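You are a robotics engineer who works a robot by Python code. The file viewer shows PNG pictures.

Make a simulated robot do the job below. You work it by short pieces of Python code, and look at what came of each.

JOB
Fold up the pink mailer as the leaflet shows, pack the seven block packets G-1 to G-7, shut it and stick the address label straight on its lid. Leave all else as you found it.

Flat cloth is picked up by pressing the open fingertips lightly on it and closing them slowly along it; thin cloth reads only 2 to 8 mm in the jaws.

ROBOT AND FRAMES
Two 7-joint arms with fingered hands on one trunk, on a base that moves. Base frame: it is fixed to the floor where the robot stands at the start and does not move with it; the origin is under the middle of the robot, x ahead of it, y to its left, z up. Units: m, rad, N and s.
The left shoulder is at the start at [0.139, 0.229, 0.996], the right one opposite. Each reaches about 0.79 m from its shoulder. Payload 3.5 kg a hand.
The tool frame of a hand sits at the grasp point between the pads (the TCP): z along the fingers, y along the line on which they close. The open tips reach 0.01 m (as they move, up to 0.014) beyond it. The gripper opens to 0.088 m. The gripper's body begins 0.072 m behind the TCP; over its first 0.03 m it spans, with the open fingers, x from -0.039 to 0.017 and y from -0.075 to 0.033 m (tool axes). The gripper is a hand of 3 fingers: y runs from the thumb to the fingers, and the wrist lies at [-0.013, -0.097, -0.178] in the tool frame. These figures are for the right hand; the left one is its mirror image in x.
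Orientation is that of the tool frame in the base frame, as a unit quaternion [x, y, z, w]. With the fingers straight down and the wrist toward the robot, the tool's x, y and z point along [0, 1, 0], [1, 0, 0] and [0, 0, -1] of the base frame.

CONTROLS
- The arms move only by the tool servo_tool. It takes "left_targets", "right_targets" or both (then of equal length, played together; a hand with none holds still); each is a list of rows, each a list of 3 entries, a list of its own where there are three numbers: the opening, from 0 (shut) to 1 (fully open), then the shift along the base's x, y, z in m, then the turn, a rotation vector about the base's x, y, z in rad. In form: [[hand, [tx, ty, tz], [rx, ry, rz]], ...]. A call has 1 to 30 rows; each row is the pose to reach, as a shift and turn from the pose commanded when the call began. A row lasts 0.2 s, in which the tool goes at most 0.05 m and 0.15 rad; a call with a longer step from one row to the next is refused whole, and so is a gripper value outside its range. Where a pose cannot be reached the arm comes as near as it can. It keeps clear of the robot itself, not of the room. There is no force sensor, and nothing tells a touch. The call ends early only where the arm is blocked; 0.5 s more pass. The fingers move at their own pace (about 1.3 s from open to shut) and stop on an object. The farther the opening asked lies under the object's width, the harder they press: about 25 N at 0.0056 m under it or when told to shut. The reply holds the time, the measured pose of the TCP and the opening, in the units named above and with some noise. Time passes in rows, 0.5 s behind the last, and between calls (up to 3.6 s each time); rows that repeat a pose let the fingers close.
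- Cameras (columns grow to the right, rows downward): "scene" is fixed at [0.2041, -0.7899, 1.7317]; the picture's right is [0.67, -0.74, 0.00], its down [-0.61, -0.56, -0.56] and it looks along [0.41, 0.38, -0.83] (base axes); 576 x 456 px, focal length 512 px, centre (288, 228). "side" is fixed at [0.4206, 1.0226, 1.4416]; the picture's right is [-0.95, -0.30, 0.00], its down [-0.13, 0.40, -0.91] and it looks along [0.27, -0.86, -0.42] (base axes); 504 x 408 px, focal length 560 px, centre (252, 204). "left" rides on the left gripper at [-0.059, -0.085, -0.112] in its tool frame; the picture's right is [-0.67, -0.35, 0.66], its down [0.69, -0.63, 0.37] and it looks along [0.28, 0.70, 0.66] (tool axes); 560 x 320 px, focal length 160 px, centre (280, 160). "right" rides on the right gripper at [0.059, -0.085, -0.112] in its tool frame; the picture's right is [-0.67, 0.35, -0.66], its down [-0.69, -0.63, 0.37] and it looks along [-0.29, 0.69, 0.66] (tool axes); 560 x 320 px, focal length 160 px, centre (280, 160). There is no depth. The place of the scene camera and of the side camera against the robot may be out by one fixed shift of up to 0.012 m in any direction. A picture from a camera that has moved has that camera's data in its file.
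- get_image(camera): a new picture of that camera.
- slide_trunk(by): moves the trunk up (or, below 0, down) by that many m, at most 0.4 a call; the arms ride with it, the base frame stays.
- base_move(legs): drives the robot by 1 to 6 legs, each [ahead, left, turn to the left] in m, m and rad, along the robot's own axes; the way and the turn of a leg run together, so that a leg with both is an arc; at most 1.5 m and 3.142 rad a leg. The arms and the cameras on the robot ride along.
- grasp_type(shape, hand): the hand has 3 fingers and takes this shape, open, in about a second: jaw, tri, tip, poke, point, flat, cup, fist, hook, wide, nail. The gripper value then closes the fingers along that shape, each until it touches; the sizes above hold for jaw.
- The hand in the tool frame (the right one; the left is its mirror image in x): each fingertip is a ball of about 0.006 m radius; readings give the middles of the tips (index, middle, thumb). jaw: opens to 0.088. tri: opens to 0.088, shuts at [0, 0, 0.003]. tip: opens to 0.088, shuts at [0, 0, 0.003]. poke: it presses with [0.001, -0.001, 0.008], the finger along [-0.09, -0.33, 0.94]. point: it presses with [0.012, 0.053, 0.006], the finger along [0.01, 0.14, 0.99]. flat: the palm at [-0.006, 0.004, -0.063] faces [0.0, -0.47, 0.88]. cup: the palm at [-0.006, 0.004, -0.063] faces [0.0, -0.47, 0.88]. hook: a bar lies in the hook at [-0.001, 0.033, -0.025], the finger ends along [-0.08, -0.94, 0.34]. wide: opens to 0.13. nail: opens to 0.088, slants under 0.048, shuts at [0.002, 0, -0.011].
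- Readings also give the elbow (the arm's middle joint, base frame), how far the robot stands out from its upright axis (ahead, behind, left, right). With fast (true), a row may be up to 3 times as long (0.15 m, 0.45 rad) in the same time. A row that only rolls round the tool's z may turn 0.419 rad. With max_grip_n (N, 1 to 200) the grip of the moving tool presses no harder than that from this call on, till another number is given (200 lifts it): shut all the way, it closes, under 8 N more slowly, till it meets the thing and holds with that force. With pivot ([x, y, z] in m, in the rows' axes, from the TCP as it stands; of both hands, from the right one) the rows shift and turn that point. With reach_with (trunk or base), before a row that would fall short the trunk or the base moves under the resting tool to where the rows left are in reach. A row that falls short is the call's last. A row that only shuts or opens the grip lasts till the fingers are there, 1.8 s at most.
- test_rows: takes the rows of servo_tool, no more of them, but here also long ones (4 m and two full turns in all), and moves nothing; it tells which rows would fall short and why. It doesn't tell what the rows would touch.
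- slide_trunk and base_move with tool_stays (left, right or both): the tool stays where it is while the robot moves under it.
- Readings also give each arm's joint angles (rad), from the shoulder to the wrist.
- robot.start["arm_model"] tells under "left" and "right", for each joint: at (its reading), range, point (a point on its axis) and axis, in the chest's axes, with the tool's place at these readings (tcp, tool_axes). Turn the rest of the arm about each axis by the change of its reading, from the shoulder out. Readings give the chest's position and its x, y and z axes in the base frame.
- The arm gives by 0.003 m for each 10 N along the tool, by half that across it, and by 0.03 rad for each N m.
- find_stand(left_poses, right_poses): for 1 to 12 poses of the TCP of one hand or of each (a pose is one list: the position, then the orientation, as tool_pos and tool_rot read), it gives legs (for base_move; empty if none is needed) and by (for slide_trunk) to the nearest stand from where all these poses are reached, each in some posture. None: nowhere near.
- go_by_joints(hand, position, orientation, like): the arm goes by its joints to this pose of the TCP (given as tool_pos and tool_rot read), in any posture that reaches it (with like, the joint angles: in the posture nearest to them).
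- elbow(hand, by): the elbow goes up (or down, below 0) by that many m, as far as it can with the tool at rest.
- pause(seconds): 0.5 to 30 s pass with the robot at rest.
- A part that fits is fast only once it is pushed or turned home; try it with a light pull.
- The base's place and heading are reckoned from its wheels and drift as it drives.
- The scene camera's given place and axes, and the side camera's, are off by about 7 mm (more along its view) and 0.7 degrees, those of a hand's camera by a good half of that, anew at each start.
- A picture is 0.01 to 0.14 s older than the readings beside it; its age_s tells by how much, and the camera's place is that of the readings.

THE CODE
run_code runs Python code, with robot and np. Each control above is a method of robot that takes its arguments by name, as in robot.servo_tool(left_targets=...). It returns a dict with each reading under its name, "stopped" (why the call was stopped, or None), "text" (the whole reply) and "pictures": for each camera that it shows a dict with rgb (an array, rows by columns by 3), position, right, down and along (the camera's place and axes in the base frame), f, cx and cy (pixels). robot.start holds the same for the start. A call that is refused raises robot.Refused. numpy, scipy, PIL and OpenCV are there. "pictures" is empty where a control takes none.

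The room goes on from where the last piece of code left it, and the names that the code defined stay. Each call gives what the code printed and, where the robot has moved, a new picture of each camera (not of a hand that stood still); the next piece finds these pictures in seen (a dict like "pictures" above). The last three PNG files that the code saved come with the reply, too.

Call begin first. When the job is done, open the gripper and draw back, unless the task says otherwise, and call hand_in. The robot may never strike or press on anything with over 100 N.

Request:
begin()

```text
The code runs in /workdir/runs/start0.
time_s: 0.0
left_tool_pos: [0.4663, -0.0235, 1.078]
left_tool_rot: [0.706, 0.708, -0.001, -0.001]
left_grip_width: 0.0876
left_shape: jaw
left_fingertips: [[-0.0048, 0.0491, 0.0019], [0.0094, 0.0504, 0.0026], [0.0002, -0.0498, 0.0011]]
left_joint angles: [2.716, 0.82, -1.396, 1.751, 2.405, -1.993, 2.175]
left_elbow: [0.3445, 0.2746, 1.2147]
right_tool_pos: [0.3748, -0.3425, 1.0669]
right_tool_rot: [0.707, 0.707, -0.001, -0.001]
right_grip_width: 0.0874
right_shape: jaw
right_fingertips: [[0.0056, 0.0491, 0.002], [-0.0095, 0.0502, 0.0026], [0.0004, -0.0491, 0.0021]]
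right_joint angles: [1.431, 2.567, -0.436, 2.168, 2.723, -1.466, 0.85]
right_elbow: [0.021, -0.4459, 1.1512]
trunk travel left (down, up): [-0.075, 0.38]
robot x, y, heading: [-0.0023, 0.0001, -0.002]
stands out: [0.531, 0.244, 0.324, 0.526]
chest position: [0.0852, -0.0016, 0.9782]
chest axes: [[0.9285, 0.0004, -0.3713], [0.0, 1.0, 0.0012], [0.3713, -0.0011, 0.9285]]
at 0 s; pictures: scene, right, left, side
```

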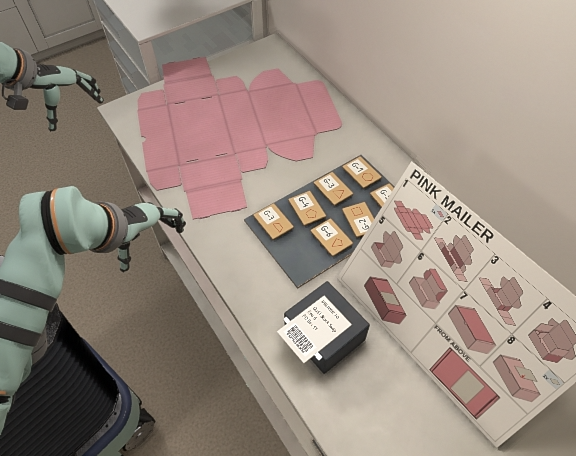

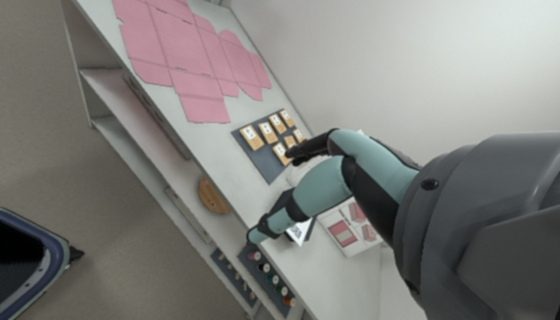

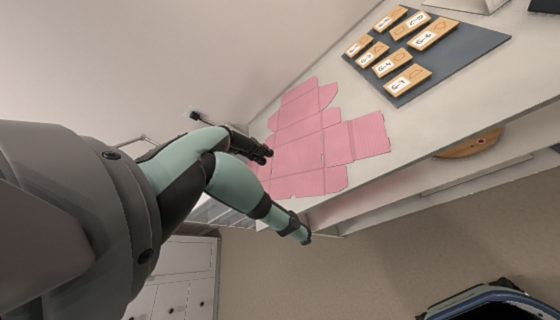

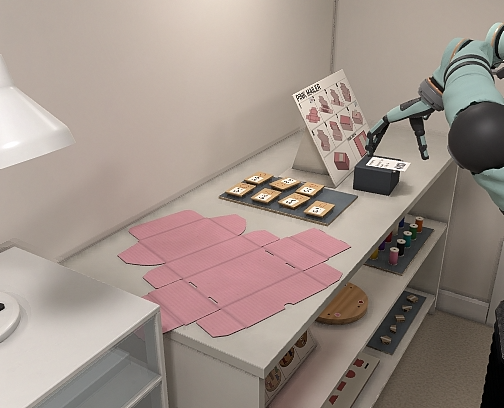

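```python
from PIL import Image
import os
print(os.getcwd())
print(robot.start.keys())
print(robot.start['arm_model'])
P=robot.start['pictures']
for k,v in P.items():
    print(k,{a:(b if a!='rgb' else b.shape) for a,b in v.items()})
def up(rgb,box,s,name):
    im=Image.fromarray(rgb).crop(box)
    im=im.resize((int(im.width*s),int(im.height*s)),Image.LANCZOS); im.save(name)
up(P['scene']['rgb'],(330,150,576,456),4,'a.png')
up(P['scene']['rgb'],(120,40,360,240),5,'b.png')
up(P['side']['rgb'],(100,190,370,350),5,'c.png')
```

```text
/workdir/runs/start0
dict_keys(['stopped', 'text', 'time_s', 'left_tool_pos', 'left_tool_rot', 'left_grip_width', 'left_shape', 'left_fingertips', 'left_joint angles', 'left_elbow', 'right_tool_pos', 'right_tool_rot', 'right_grip_width', 'right_shape', 'right_fingertips', 'right_joint angles', 'right_elbow', 'trunk travel left (down, up)', 'robot x, y, heading', 'stands out', 'chest position', 'chest axes', 'pictures', 'arm_model'])
{'left': {'at': [2.71503, 0.82083, -1.39626, 1.75057, 2.40437, -1.99352, 2.17451], 'range': [[-1.15192, 2.96706], [-0.40143, 2.56563], [-2.56563, 2.56563], [0.03491, 2.51327], [-2.86234, 2.86234], [-2.86234, 2.86234], [-3.00197, 3.00197]], 'point': [[0.0363, 0.1742, 0.0], [0.0444, 0.2303, 0.0363], [0.0766, 0.2523, 0.1179], [0.1528, 0.2755, 0.3151], [0.1613, 0.1862, 0.3492], [0.1572, -0.0076, 0.3644], [0.2043, -0.0076, 0.336]], 'axis': [[0.0006, -0.9557, -0.2945], [-0.9118, -0.1214, 0.3922], [-0.3558, -0.2428, -0.9025], [0.9335, -0.0475, -0.3553], [0.0209, 0.9967, -0.0783], [-0.7964, 0.4908, -0.3535], [-0.8566, 0.0008, 0.516]], 'slides': [False, False, False, False, False, False, False], 'tcp': [0.3135, -0.0205, 0.2357], 'tool_axes': [[-0.0002, 1.0, -0.0019], [0.9276, 0.0009, 0.3736], [0.3736, -0.0017, -0.9276]]},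 'right': {'at': [1.431, 2.5672, -0.43598, 2.16735, 2.72306, -1.46643, 0.8505], 'range': [[-1.15192, 2.96706], [-0.40143, 2.56563], [-2.56563, 2.56563], [0.03491, 2.51327], [-2.86234, 2.86234], [-2.86234, 2.86234], [-3.00197, 3.00197]], 'point': [[0.0361, -0.1719, 0.0004], [0.0558, -0.2342, 0.0169], [-0.0017, -0.2979, 0.045], [-0.1231, -0.4469, 0.1363], [-0.0648, -0.428, 0.2102], [0.0761, -0.3519, 0.3203], [0.1232, -0.352, 0.292]], 'axis': [[-0.0015, -0.955, 0.2966], [-0.1361, -0.2936, -0.9462], [-0.6366, -0.7059, 0.3106], [-0.6306, 0.7083, 0.3172], [0.7249, 0.3916, 0.5668], [0.7639, -0.5713, 0.3002], [0.8567, -0.001, -0.5158]], 'slides': [False, False, False, False, False, False, False], 'tcp': [0.2324, -0.3395, 0.1916], 'tool_axes': [[0.0006, 1.0, -0.001], [0.9275, -0.0001, 0.3738], [0.3738, -0.0011, -0.9275]]}}
scene {'position': array([ 0.2041, -0.7899,  1.7317]), 'right': array([ 0.6732, -0.7395,  0.    ]), 'down': array([-0.6124, -0.5575, -0.5605]), 'along': array([ 0.4145,  0.3773, -0.8281]), 'f': 511.8, 'cx': 288.0, 'cy': 228.0, 'age_s': 0.046, 'rgb': (456, 576, 3)}
right {'position': array([ 0.2905, -0.2829,  1.179 ]), 'right': array([ 0.3483, -0.67  ,  0.6556]), 'down': array([-0.6284, -0.6858, -0.367 ]), 'along': array([ 0.6955, -0.2842, -0.6599]), 'f': 160.1, 'cx': 280.0, 'cy': 160.0, 'age_s': 0.036, 'rgb': (320, 560, 3)}
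left {'position': array([ 0.3831, -0.0815,  1.1903]), 'right': array([-0.35  , -0.6687, -0.656 ]), 'down': array([-0.6303,  0.6862, -0.3631]), 'along': array([ 0.6929,  0.2864, -0.6616]), 'f': 160.1, 'cx': 280.0, 'cy': 160.0, 'age_s': 0.04, 'rgb': (320, 560, 3)}
side {'position': array([0.4206, 1.0226, 1.4416]), 'right': array([-0.9544, -0.2985,  0.    ]), 'down': array([-0.1264,  0.4042, -0.9059]), 'along': array([ 0.2704, -0.8646, -0.4235]), 'f': 560.5, 'cx': 252.0, 'cy': 204.0, 'age_s': 0.059, 'rgb': (408, 504, 3)}
at 0 s; pictures: a.png, b.png, c.png
```

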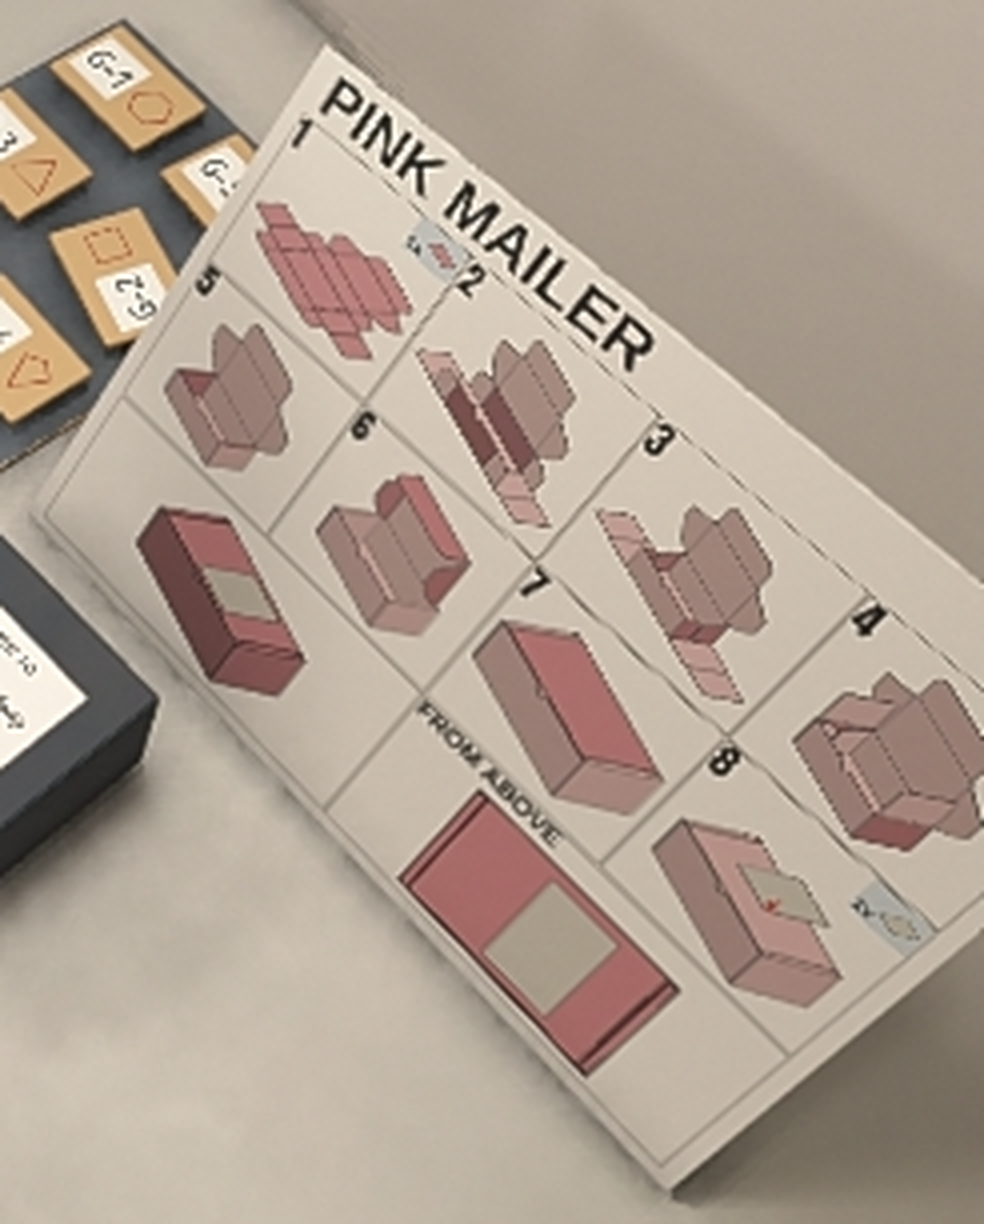

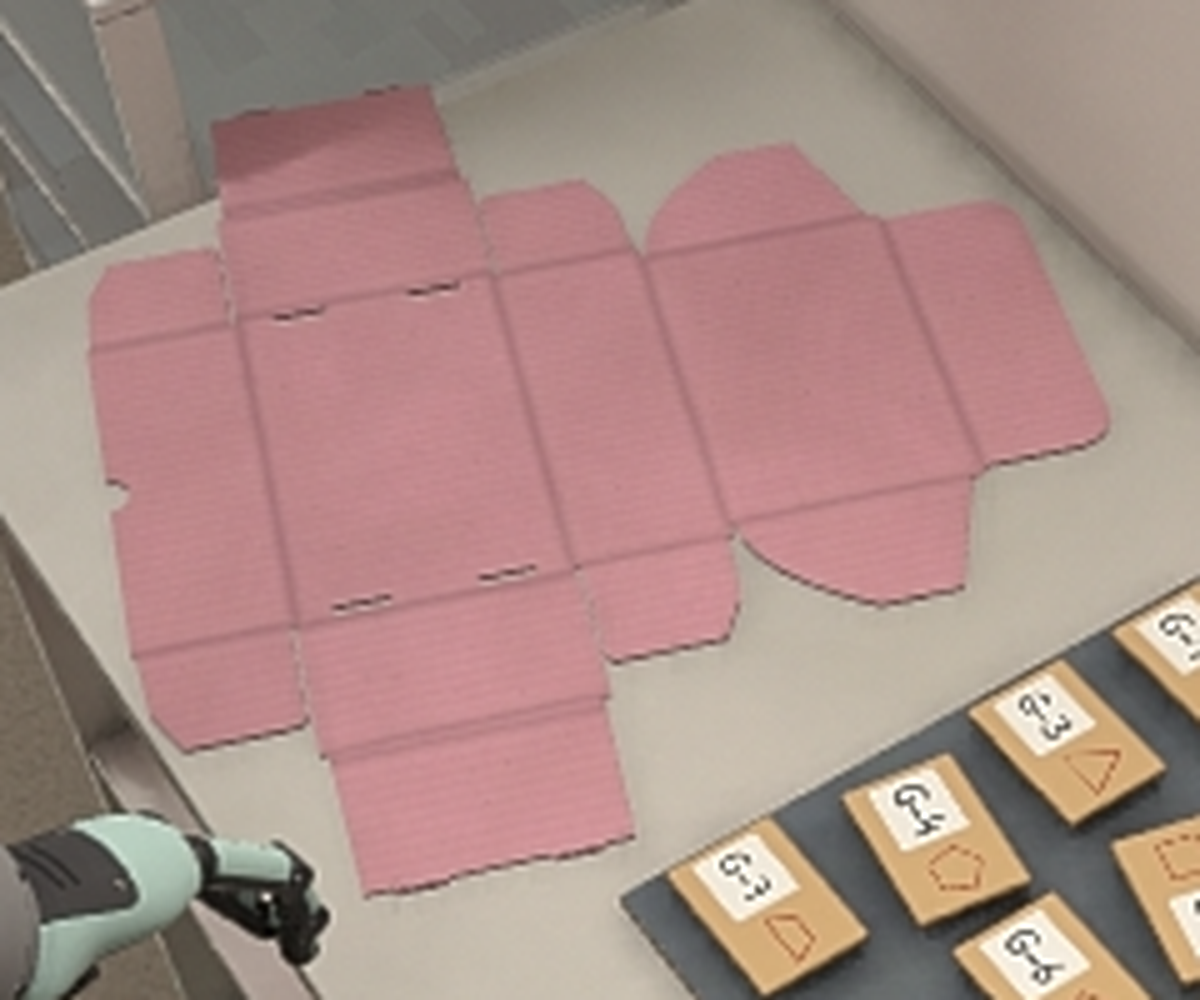

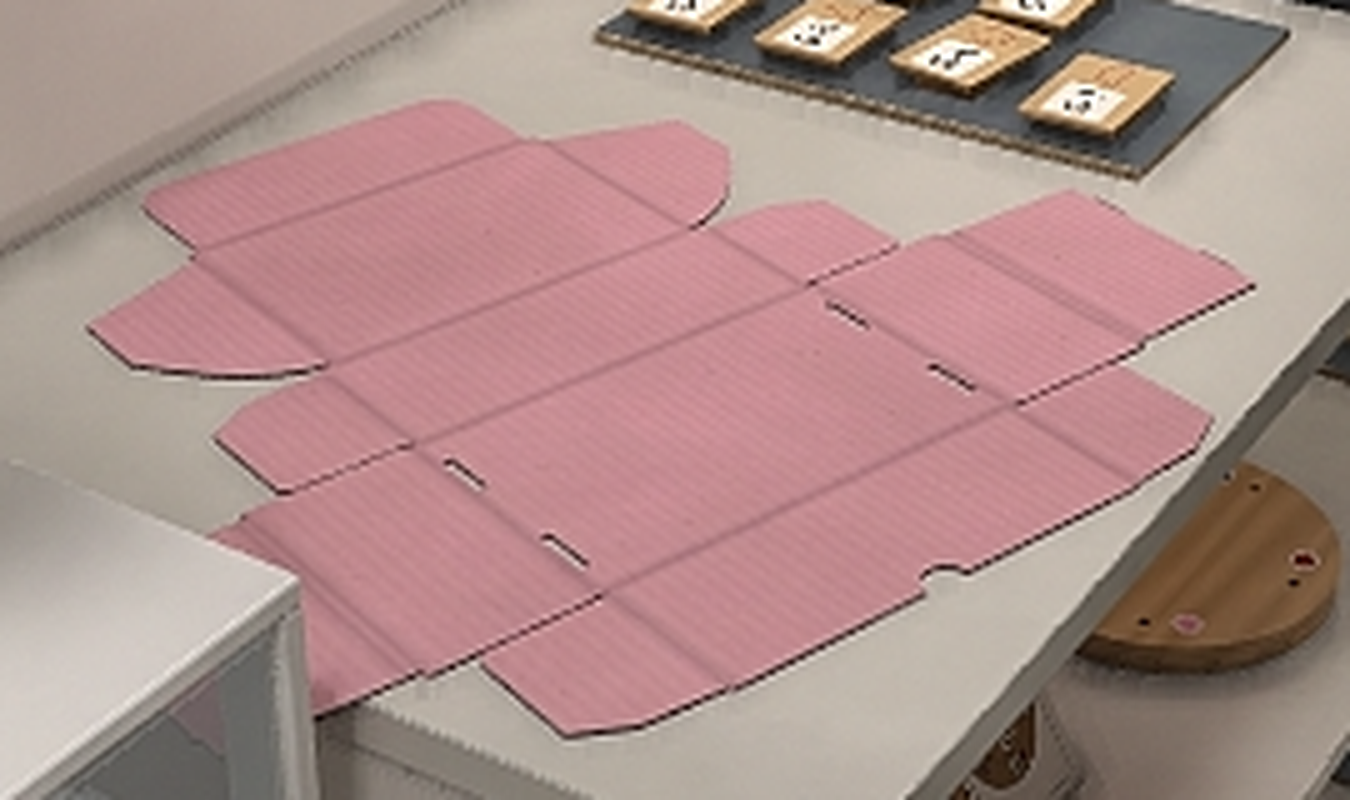

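```python
import cv2
from scipy.spatial.transform import Rotation as Rot
np.set_printoptions(precision=4,suppress=True,linewidth=160)
def ray(c,uv):
    d=np.array(c['along'])+(uv[0]-c['cx'])/c['f']*np.array(c['right'])+(uv[1]-c['cy'])/c['f']*np.array(c['down'])
    return np.array(c['position']),d/np.linalg.norm(d)
def tri(*obs):
    A=np.zeros((3,3));b=np.zeros(3)
    for c,uv in obs:
        o,d=ray(c,uv);M=np.eye(3)-np.outer(d,d);A+=M;b+=M@o
    p=np.linalg.solve(A,b)
    err=[np.linalg.norm(np.cross(p-ray(c,uv)[0],ray(c,uv)[1])) for c,uv in obs]
    return p,np.array(err)
def onz(c,uv,z):
    o,d=ray(c,uv);return o+d*(z-o[2])/d[2]
def proj(c,p):
    q=np.array(p)-np.array(c['position'])
    z=q@np.array(c['along'])
    return np.stack([c['cx']+c['f']*(q@np.array(c['right']))/z,c['cy']+c['f']*(q@np.array(c['down']))/z],-1)
sc,sd=P['scene'],P['side']
B=lambda u,v:(120+u/5,40+v/5)
C=lambda u,v:(100+u/5,190+v/5)
pairs={'base FL':(B(235,322),C(607,594)),'base BL':(B(494,275),C(414,444)),'base FR':(B(298,625),C(1015,404)),'base BR':(B(576,568),C(808,286)),
'lidL':(B(645,260),C(327,366)),'lidR':(B(733,524),C(698,228)),'lidfarL':(B(882,218),C(194,257)),'lidfarR':(B(984,467),C(530,140)),
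'Rflap F':(B(366,895),C(1255,286)),'Rflap B':(B(634,835),C(1072,190)),'mat':(B(621,902),C(1138,175))}
for k,(a,b) in pairs.items(): print(k,*tri((sc,a),(sd,b)))
src=np.float32([[330+325/4,150+45/4],[330+35/4,150+510/4],[330+670/4,150+1190/4],[330+1130/4,150+680/4]])
dst=np.float32([[50,50],[50,950],[1350,950],[1350,50]])
H=cv2.getPerspectiveTransform(src,dst)
Image.fromarray(cv2.warpPerspective(sc['rgb'],H,(1400,1000),flags=cv2.INTER_CUBIC)).save('a.png')
up(sd['rgb'],(280,60,420,210),7,'b.png')
```

```text
base FL [0.7576 0.1555 0.7772] [0.0018 0.0018]
base BL [0.8756 0.0781 0.7784] [0.0022 0.0022]
base FR [ 0.6356 -0.0339  0.7779] [0.0044 0.0044]
base BR [ 0.7537 -0.1085  0.7783] [0.0041 0.0041]
lidL [0.9412 0.0272 0.7767] [0.002 0.002]
lidR [ 0.8242 -0.1478  0.78  ] [0.0061 0.0061]
lidfarL [ 1.0503 -0.0483  0.7778] [0.0043 0.0043]
lidfarR [ 0.9404 -0.2154  0.7796] [0.0055 0.0055]
Rflap F [ 0.5501 -0.1778  0.7751] [0.0051 0.0051]
Rflap B [ 0.6545 -0.2463  0.7779] [0.0057 0.0057]
mat [ 0.6239 -0.2692  0.7794] [0.0049 0.0049]
at 0 s; pictures: a.png, b.png
```

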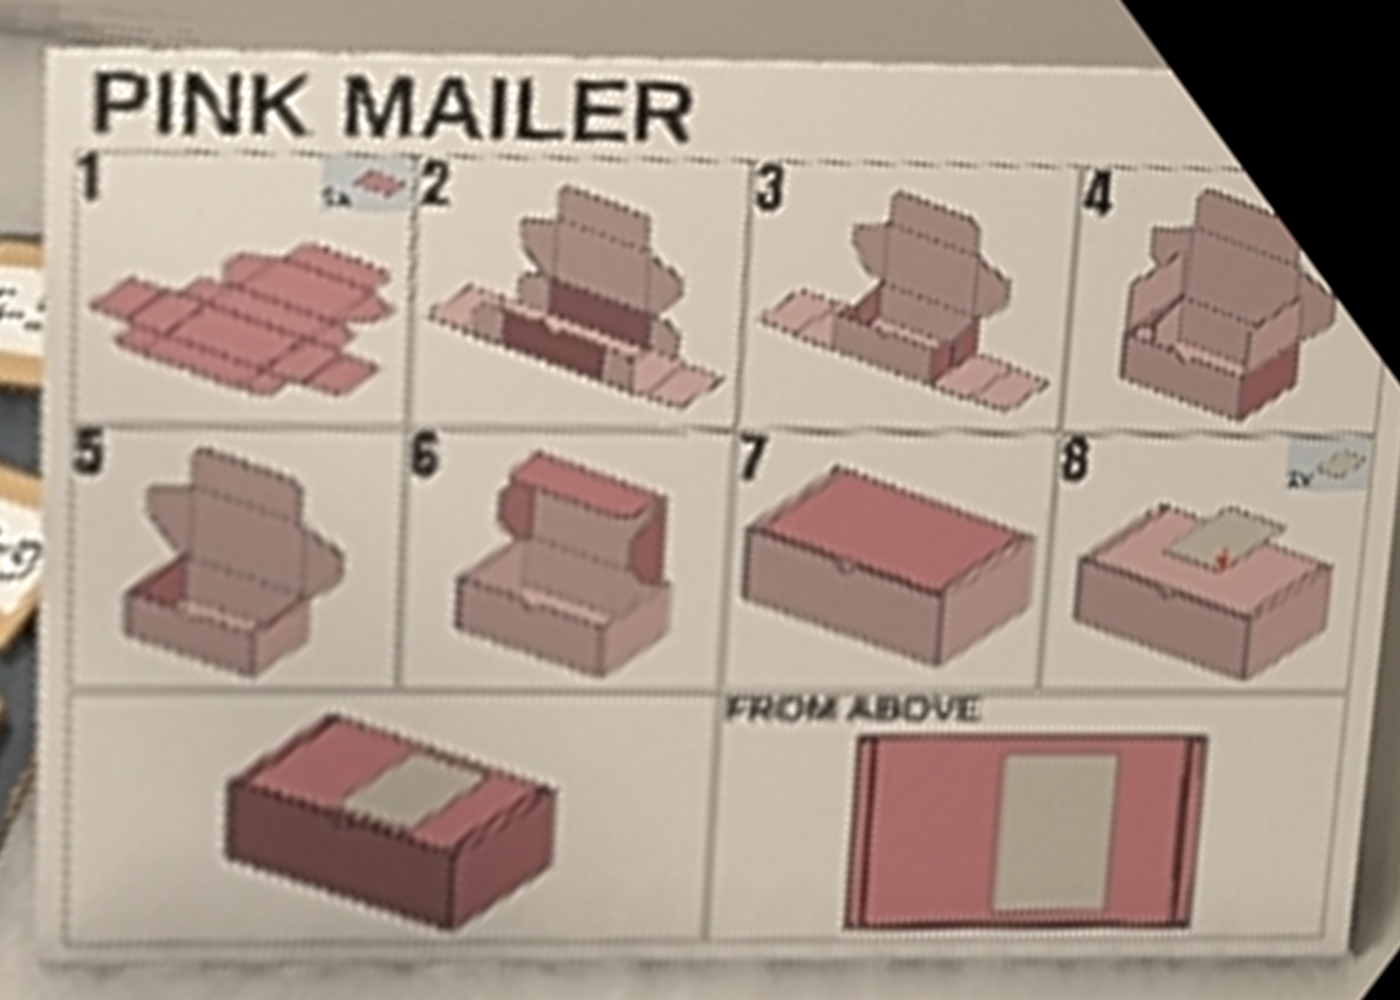

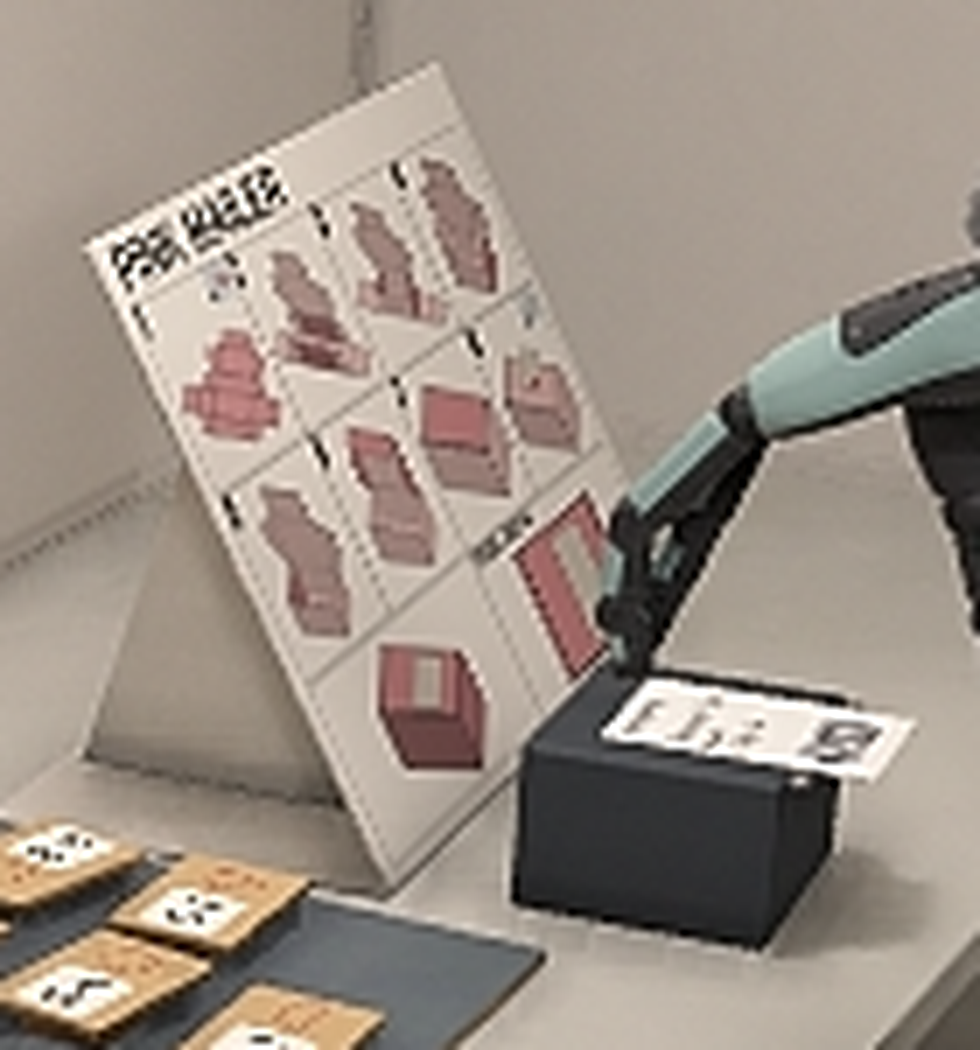

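```python
from PIL import ImageDraw
def ortho(c,z,org,ang,xr,yr,res=0.001,grid=0.05,name=None):
    # local x (ahead) is up in the picture, local y (left) is left
    ca,sa=np.cos(ang),np.sin(ang)
    xs=np.arange(xr[1],xr[0],-res);ys=np.arange(yr[1],yr[0],-res)
    X,Y=np.meshgrid(xs,ys,indexing='ij')
    W=np.stack([org[0]+ca*X-sa*Y,org[1]+sa*X+ca*Y,np.full_like(X,z)],-1)
    uv=proj(c,W).astype(np.float32)
    dep=(W-np.array(c['position']))@np.array(c['along'])
    uv[dep<=0.001]=-10
    im=cv2.remap(c['rgb'],uv[...,0]-0.5,uv[...,1]-0.5,cv2.INTER_CUBIC)
    im=Image.fromarray(im);d=ImageDraw.Draw(im,'RGBA')
    if grid:
        for x in np.arange(np.ceil(xr[0]/grid)*grid,xr[1],grid):
            v=(xr[1]-x)/res;d.line([(0,v),(im.width,v)],fill=(0,0,255,60));d.text((2,v),'%.2f'%x,fill=(0,0,200,255))
        for y in np.arange(np.ceil(yr[0]/grid)*grid,yr[1],grid):
            u=(yr[1]-y)/res;d.line([(u,0),(u,im.height)],fill=(0,0,255,60));d.text((u+2,2),'%.2f'%y,fill=(0,0,200,255))
    if name: im.save(name)
    return im
ortho(sc,0.778,(0,0),0,(0.2,1.25),(-1.0,0.45),0.001,0.1,'a.png')
ortho(sd,0.778,(0,0),0,(0.2,1.25),(-1.0,0.45),0.001,0.1,'b.png');
```

```text
at 0 s; pictures: a.png, b.png
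```

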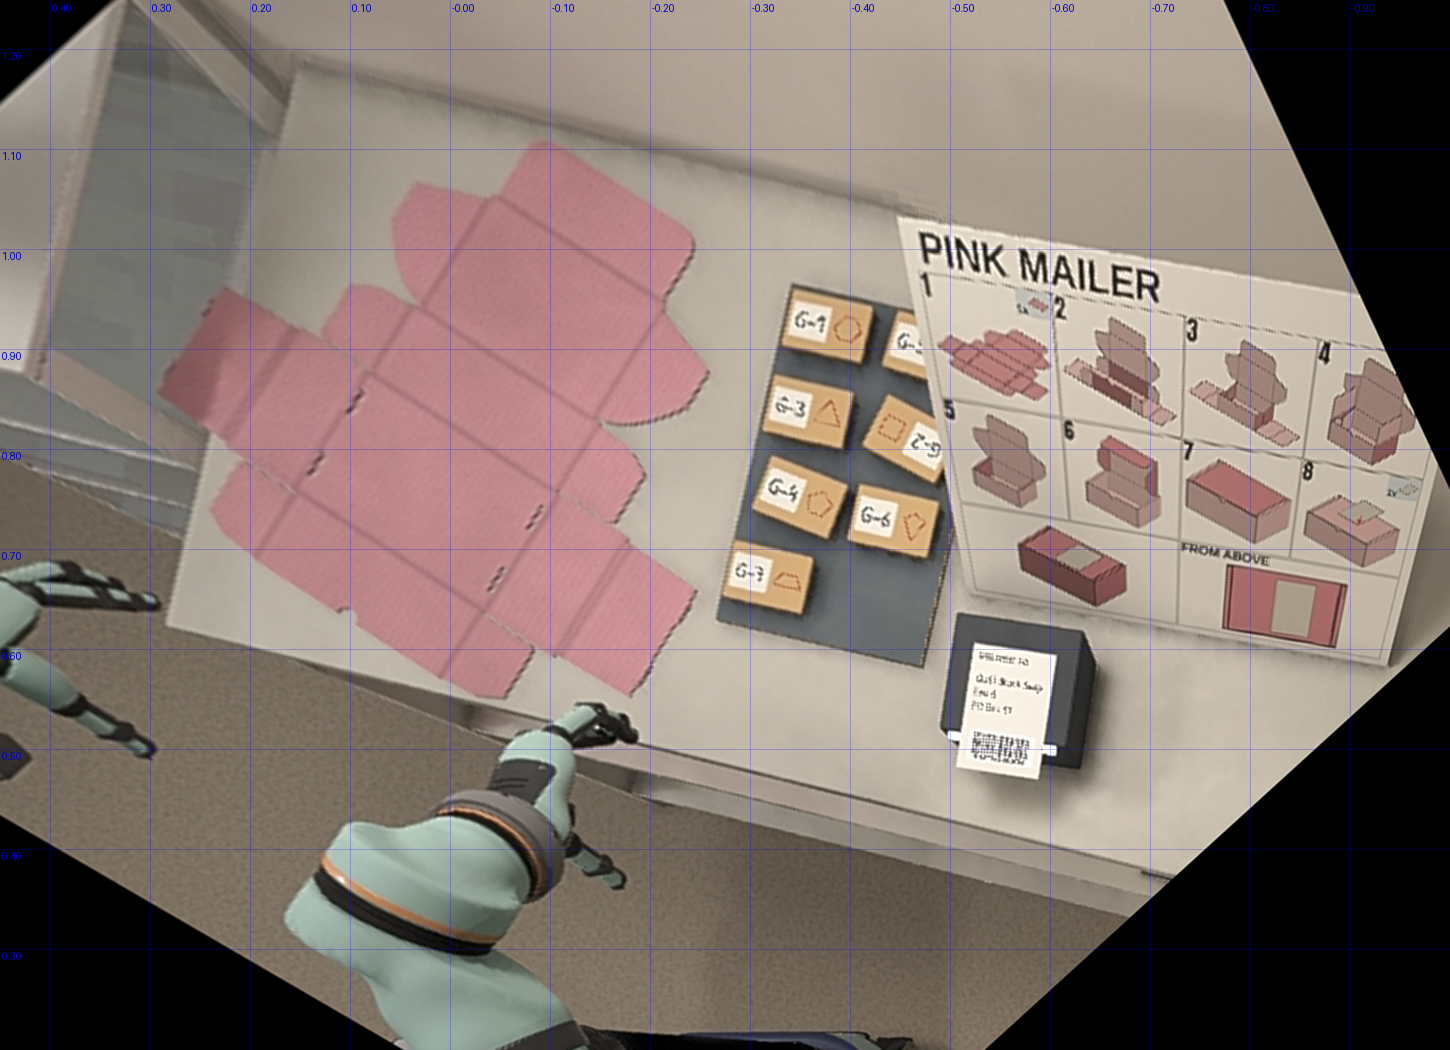

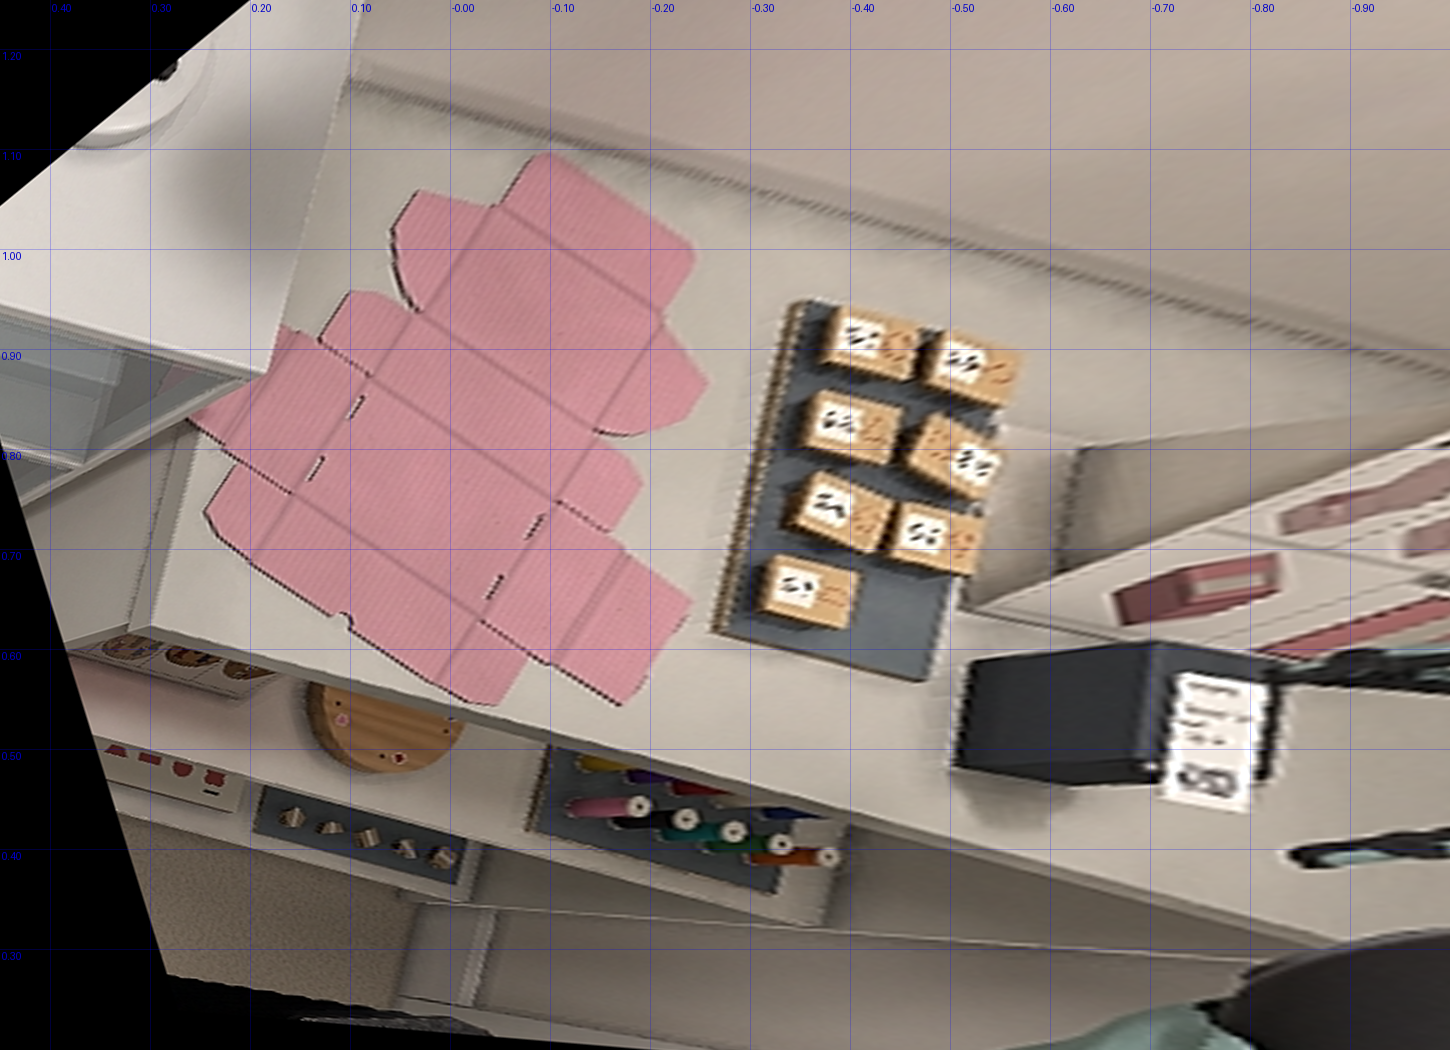

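```python
ortho(sc,0.778,(0.7566,0.0228),np.radians(-32.6),(-0.2,0.4),(-0.33,0.33),0.0005,0.05,'a.png')
ortho(sd,0.778,(0.752,0.0228),np.radians(-32.6),(-0.2,0.4),(-0.33,0.33),0.0005,0.05,'b.png');
```

```text
at 0 s; pictures: a.png, b.png
```

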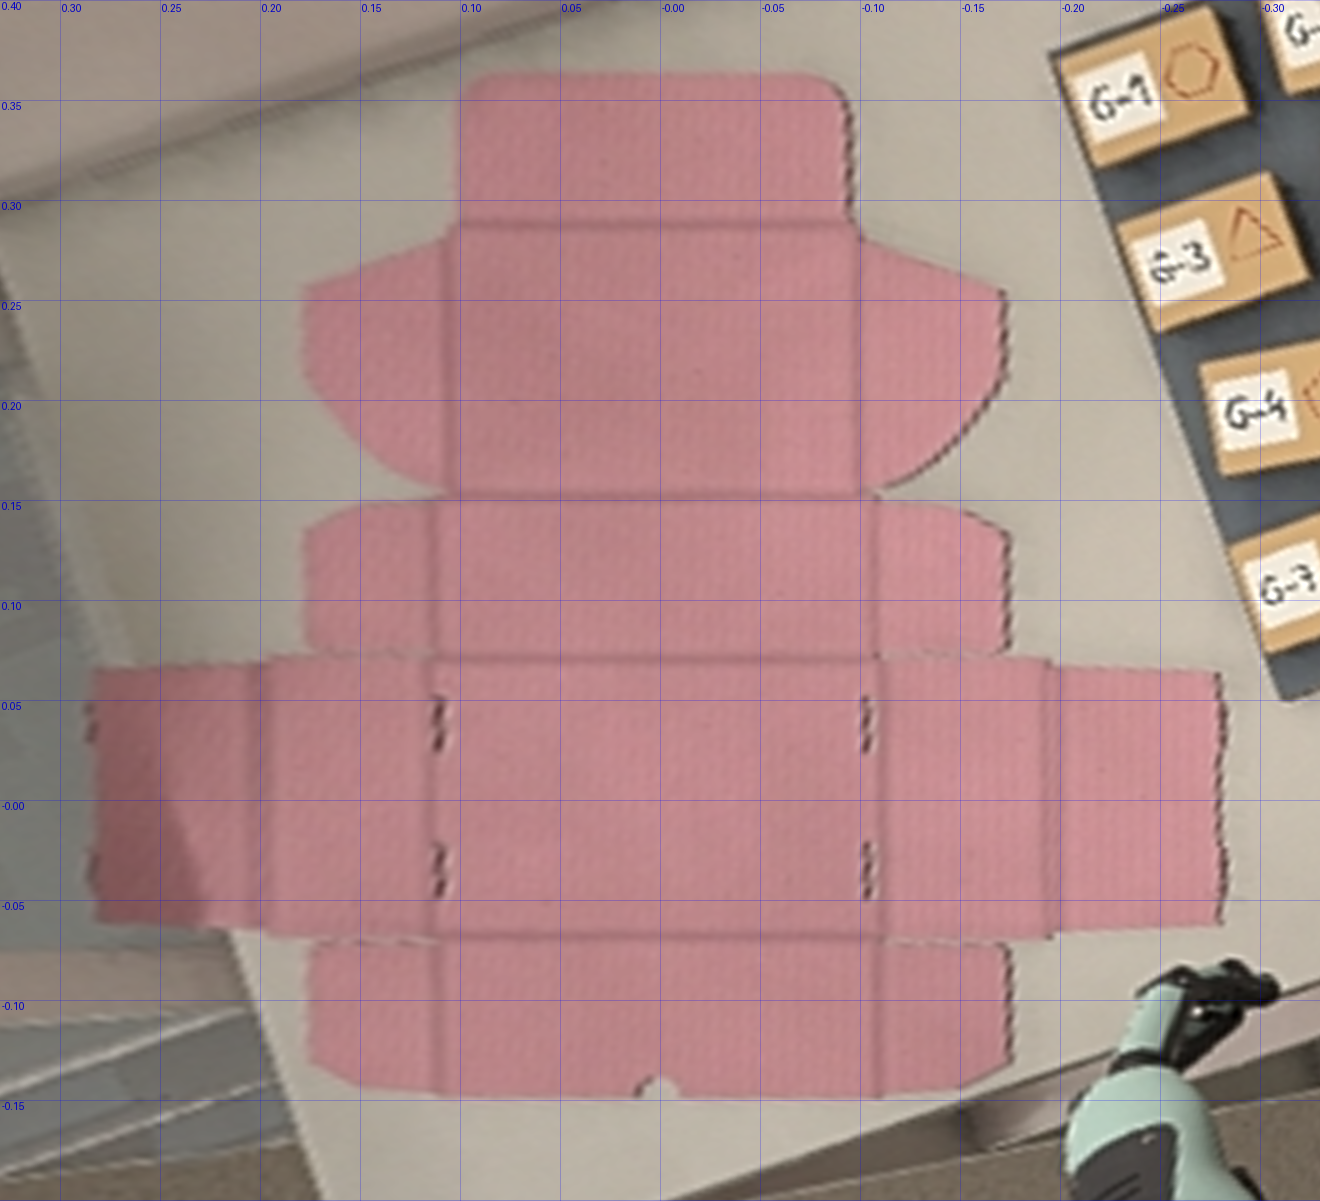

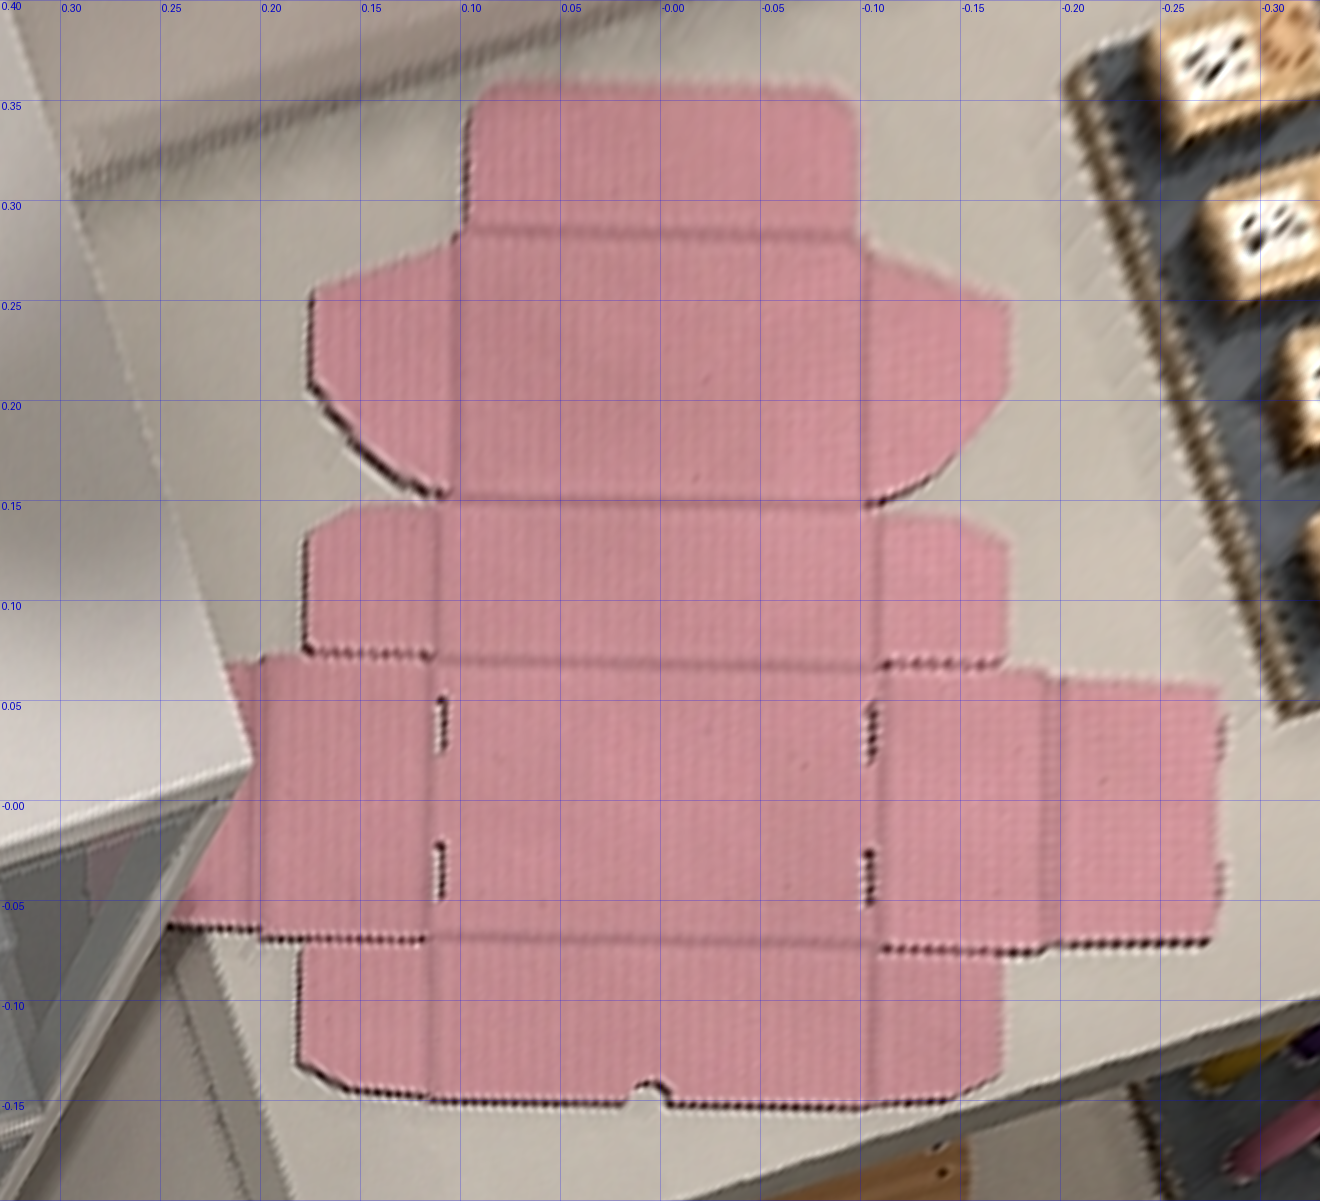

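```python
import time
up(sc['rgb'],(0,0,300,200),4.5,'a.png')
up(sd['rgb'],(0,220,300,408),4.5,'b.png')
print(tri((sc,(137,42)),(sd,(160,305))))
print(tri((sc,(97,106)),(sd,(264,369))))
print(robot.start['text'])
print([m for m in dir(robot) if not m.startswith('_')])
```

```text
(array([0.8084, 0.3068, 0.8749]), array([0.0022, 0.0022]))
(array([0.6286, 0.294 , 0.7737]), array([0.002, 0.002]))
time_s: 0.0
left_tool_pos: [0.4663, -0.0235, 1.078]
left_tool_rot: [0.706, 0.708, -0.001, -0.001]
left_grip_width: 0.0876
left_shape: jaw
left_fingertips: [[-0.0048, 0.0491, 0.0019], [0.0094, 0.0504, 0.0026], [0.0002, -0.0498, 0.0011]]
left_joint angles: [2.716, 0.82, -1.396, 1.751, 2.405, -1.993, 2.175]
left_elbow: [0.3445, 0.2746, 1.2147]
right_tool_pos: [0.3748, -0.3425, 1.0669]
right_tool_rot: [0.707, 0.707, -0.001, -0.001]
right_grip_width: 0.0874
right_shape: jaw
right_fingertips: [[0.0056, 0.0491, 0.002], [-0.0095, 0.0502, 0.0026], [0.0004, -0.0491, 0.0021]]
right_joint angles: [1.431, 2.567, -0.436, 2.168, 2.723, -1.466, 0.85]
right_elbow: [0.021, -0.4459, 1.1512]
trunk travel left (down, up): [-0.075, 0.38]
robot x, y, heading: [-0.0023, 0.0001, -0.002]
stands out: [0.531, 0.244, 0.324, 0.526]
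chest position: [0.0852, -0.0016, 0.9782]
chest axes: [[0.9285, 0.0004, -0.3713], [0.0, 1.0, 0.0012], [0.3713, -0.0011, 0.9285]]
['Refused', 'start']
at 0 s; pictures: a.png, b.png
```

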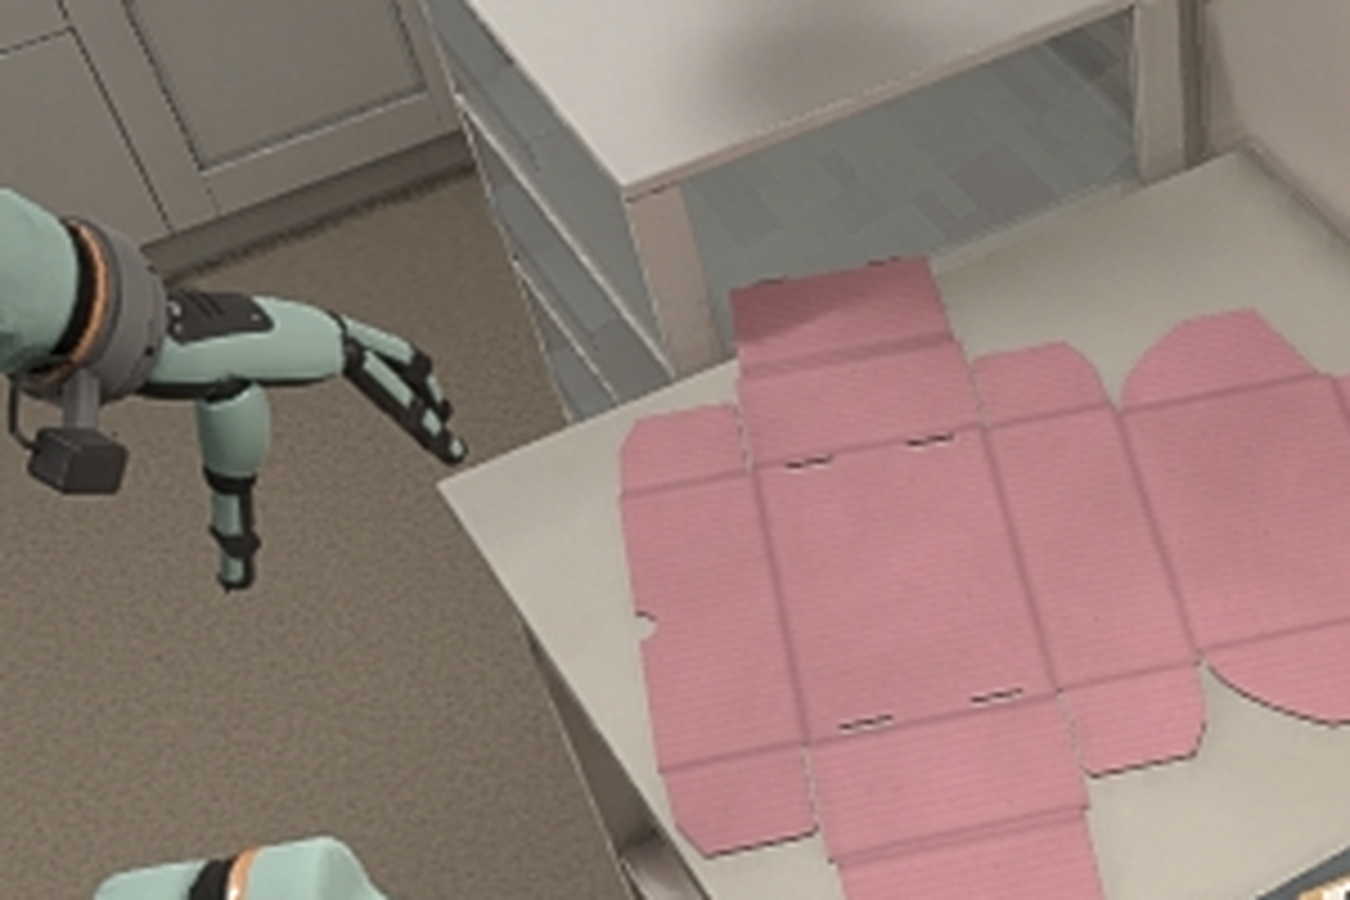

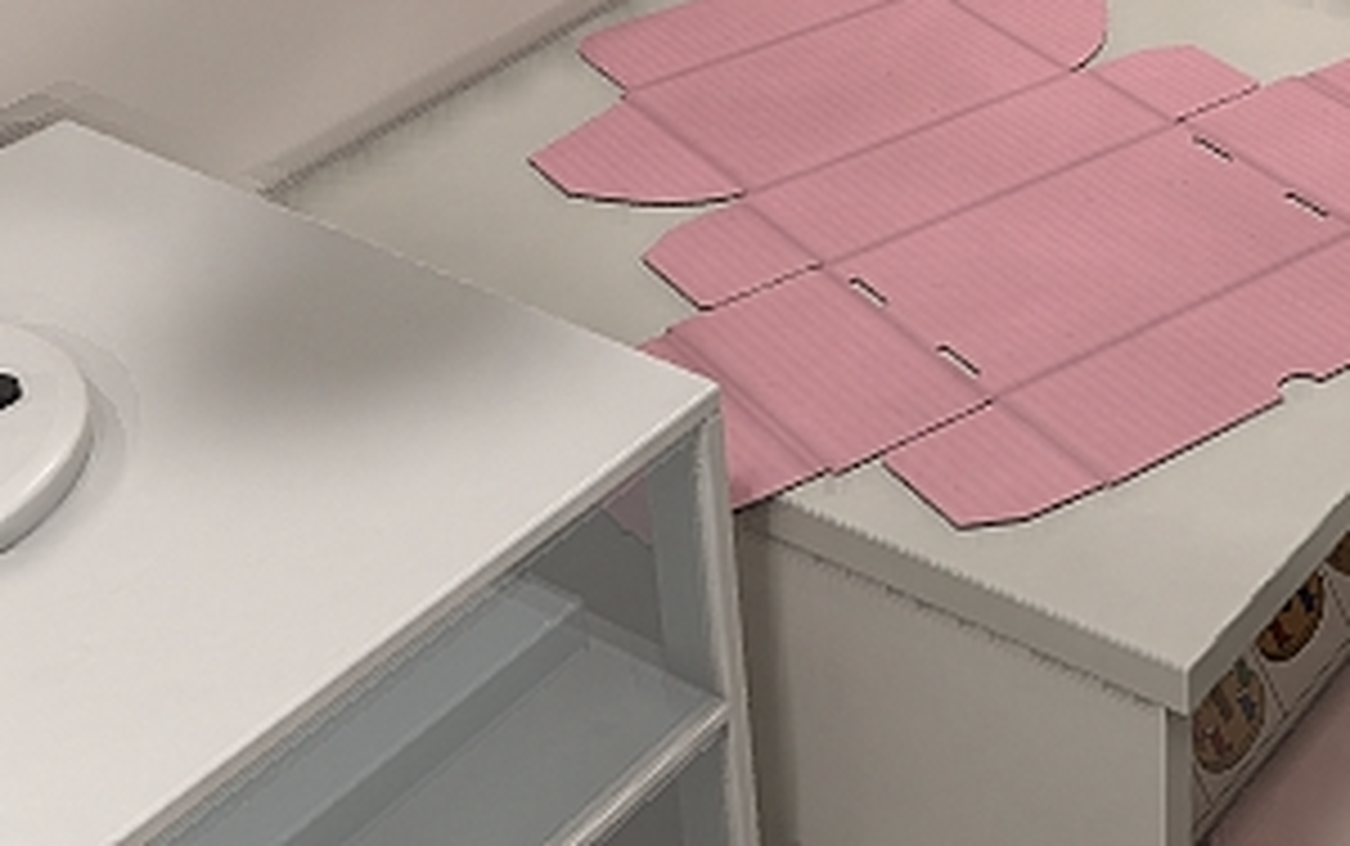

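```python
lib=r'''
import numpy as np, cv2, time
from PIL import Image, ImageDraw
from scipy.spatial.transform import Rotation as Rot, Slerp
from scipy.optimize import least_squares
AM=robot.start['arm_model']
def unit(v):
    v=np.array(v,float);return v/np.linalg.norm(v)
def rodr(a,t):
    K=np.array([[0,-a[2],a[1]],[a[2],0,-a[0]],[-a[1],a[0],0]]);return np.eye(3)+np.sin(t)*K+(1-np.cos(t))*K@K
_AM={h:dict(at=np.array(AM[h]['at']),pt=np.array(AM[h]['point']),ax=np.array([unit(a) for a in AM[h]['axis']]),tcp=np.array(AM[h]['tcp']),R=Rot.from_matrix(np.array(AM[h]['tool_axes']).T).as_matrix(),rg=np.array(AM[h]['range'])) for h in ('left','right')}
def fk(h,q):
    m=_AM[h];R=np.eye(3);t=np.zeros(3);pts=[];axs=[]
    for i in range(7):
        pts.append(R@m['pt'][i]+t);axs.append(R@m['ax'][i])
        Ri=rodr(m['ax'][i],q[i]-m['at'][i]);ti=m['pt'][i]-Ri@m['pt'][i]
        t=R@ti+t;R=R@Ri
    return R@m['tcp']+t,R@m['R'],np.array(pts),np.array(axs)
def ik(h,p,R,q0,n=60):
    m=_AM[h];q=np.array(q0,float)
    for k in range(n):
        tp,tR,pts,axs=fk(h,q)
        e=np.r_[p-tp,0.2*Rot.from_matrix(R@tR.T).as_rotvec()]
        if np.linalg.norm(e)<3e-4: break
        J=np.r_[np.cross(axs,tp-pts).T,0.2*axs.T]
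        for _ in range(2):
            dq=J.T@np.linalg.solve(J@J.T+1e-4*np.eye(6),e)
            bl=((q<=m['rg'][:,0]+0.021)&(dq<0))|((q>=m['rg'][:,1]-0.021)&(dq>0))
            if not bl.any(): break
            J[:,bl]=0
        s=np.abs(dq).max()
        if s>0.4: dq*=0.4/s
        q=np.clip(q+dq,m['rg'][:,0]+0.02,m['rg'][:,1]-0.02)
    return q,np.linalg.norm(e)
'''
exec(lib)
S=robot.start
Cp=np.array(S['chest position']);CR=np.array(S['chest axes']).T
for h in ('left','right'):
    p,R,pts,axs=fk(h,S[h+'_joint angles'])
    print(Cp+CR@p,S[h+'_tool_pos']);print(Cp+pts@CR.T); print(axs@CR.T)
    print('tool-frame pts',(pts-p)@R,'axes',axs[4:]@R)
for z in (0.05,0.15,0.25): print(onz(sc,(157,420),z),onz(sc,(60,300),z))
print(onz(sd,(0,315),0.89),onz(sd,(20,140),1.2),onz(sd,(75,140),1.2),onz(sd,(75,140),1.1))
print(tri((sc,(411,161)),(sd,(292,95))))
```

```text
[ 0.4632 -0.0227  1.0807] [0.4663, -0.0235, 1.078]
[[ 0.1189  0.1726  0.9649]
 [ 0.1399  0.2287  0.9957]
 [ 0.2001  0.2505  1.0596]
 [ 0.3439  0.2733  1.2146]
 [ 0.3643  0.184   1.2429]
 [ 0.3659 -0.0099  1.2582]
 [ 0.3991 -0.0099  1.2144]]
[[-0.1088 -0.9553 -0.2748]
 [-0.7017 -0.1219  0.7019]
 [-0.6651 -0.241  -0.7068]
 [ 0.7354 -0.0473 -0.676 ]
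 [-0.0083  0.9969 -0.0787]
 [-0.87    0.4921 -0.0319]
 [-0.6038  0.0006  0.7971]]
tool-frame pts [[ 0.1953 -0.3446  0.1148]
 [ 0.2514 -0.3236  0.084 ]
 [ 0.2732 -0.2632  0.0202]
 [ 0.2959 -0.119  -0.1344]
 [ 0.2065 -0.0985 -0.1626]
 [ 0.0127 -0.0969 -0.1778]
 [ 0.0127 -0.0638 -0.1339]] axes [[ 0.9969 -0.0086  0.078 ]
 [ 0.492  -0.8701  0.0294]
 [-0.     -0.6018 -0.7987]]
[ 0.3721 -0.3411  1.0692] [0.3748, -0.3425, 1.0669]
[[ 0.1189 -0.1735  0.965 ]
 [ 0.1433 -0.2358  0.9729]
 [ 0.1003 -0.2996  1.0203]
 [ 0.0216 -0.4487  1.1499]
 [ 0.1031 -0.4298  1.1969]
 [ 0.2748 -0.3537  1.2468]
 [ 0.308  -0.3537  1.203 ]]
[[ 0.1087 -0.9553  0.2748]
 [-0.4777 -0.2926 -0.8284]
 [-0.4756 -0.7066  0.5239]
 [-0.4678  0.7076  0.5296]
 [ 0.8834  0.3917  0.257 ]
 [ 0.821  -0.5709 -0.0059]
 [ 0.6037  0.0003 -0.7972]]
tool-frame pts [[ 0.1678 -0.2534  0.1036]
 [ 0.1054 -0.229   0.0957]
 [ 0.0417 -0.2719  0.0483]
 [-0.1074 -0.3504 -0.0815]
 [-0.0886 -0.2687 -0.1283]
 [-0.0126 -0.0969 -0.1778]
 [-0.0127 -0.0638 -0.1339]] axes [[ 0.3911  0.8843 -0.2549]
 [-0.5715  0.8206  0.0079]
 [-0.      0.6018  0.7987]]
[ 0.2243 -0.211   0.05  ] [0.2568 0.3751 0.05  ]
[ 0.2231 -0.2454  0.15  ] [0.2537 0.3059 0.15  ]
[ 0.2219 -0.2799  0.25  ] [0.2506 0.2366 0.25  ]
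[1.0377 0.4276 0.89  ] [0.9338 0.4284 1.2   ] [0.8631 0.4063 1.2   ] [1.0463 0.1512 1.1   ]
(array([ 0.7937, -0.5432,  1.0442]), array([0.0063, 0.0063]))
at 0 s; pictures: none, as the robot has not moved
```

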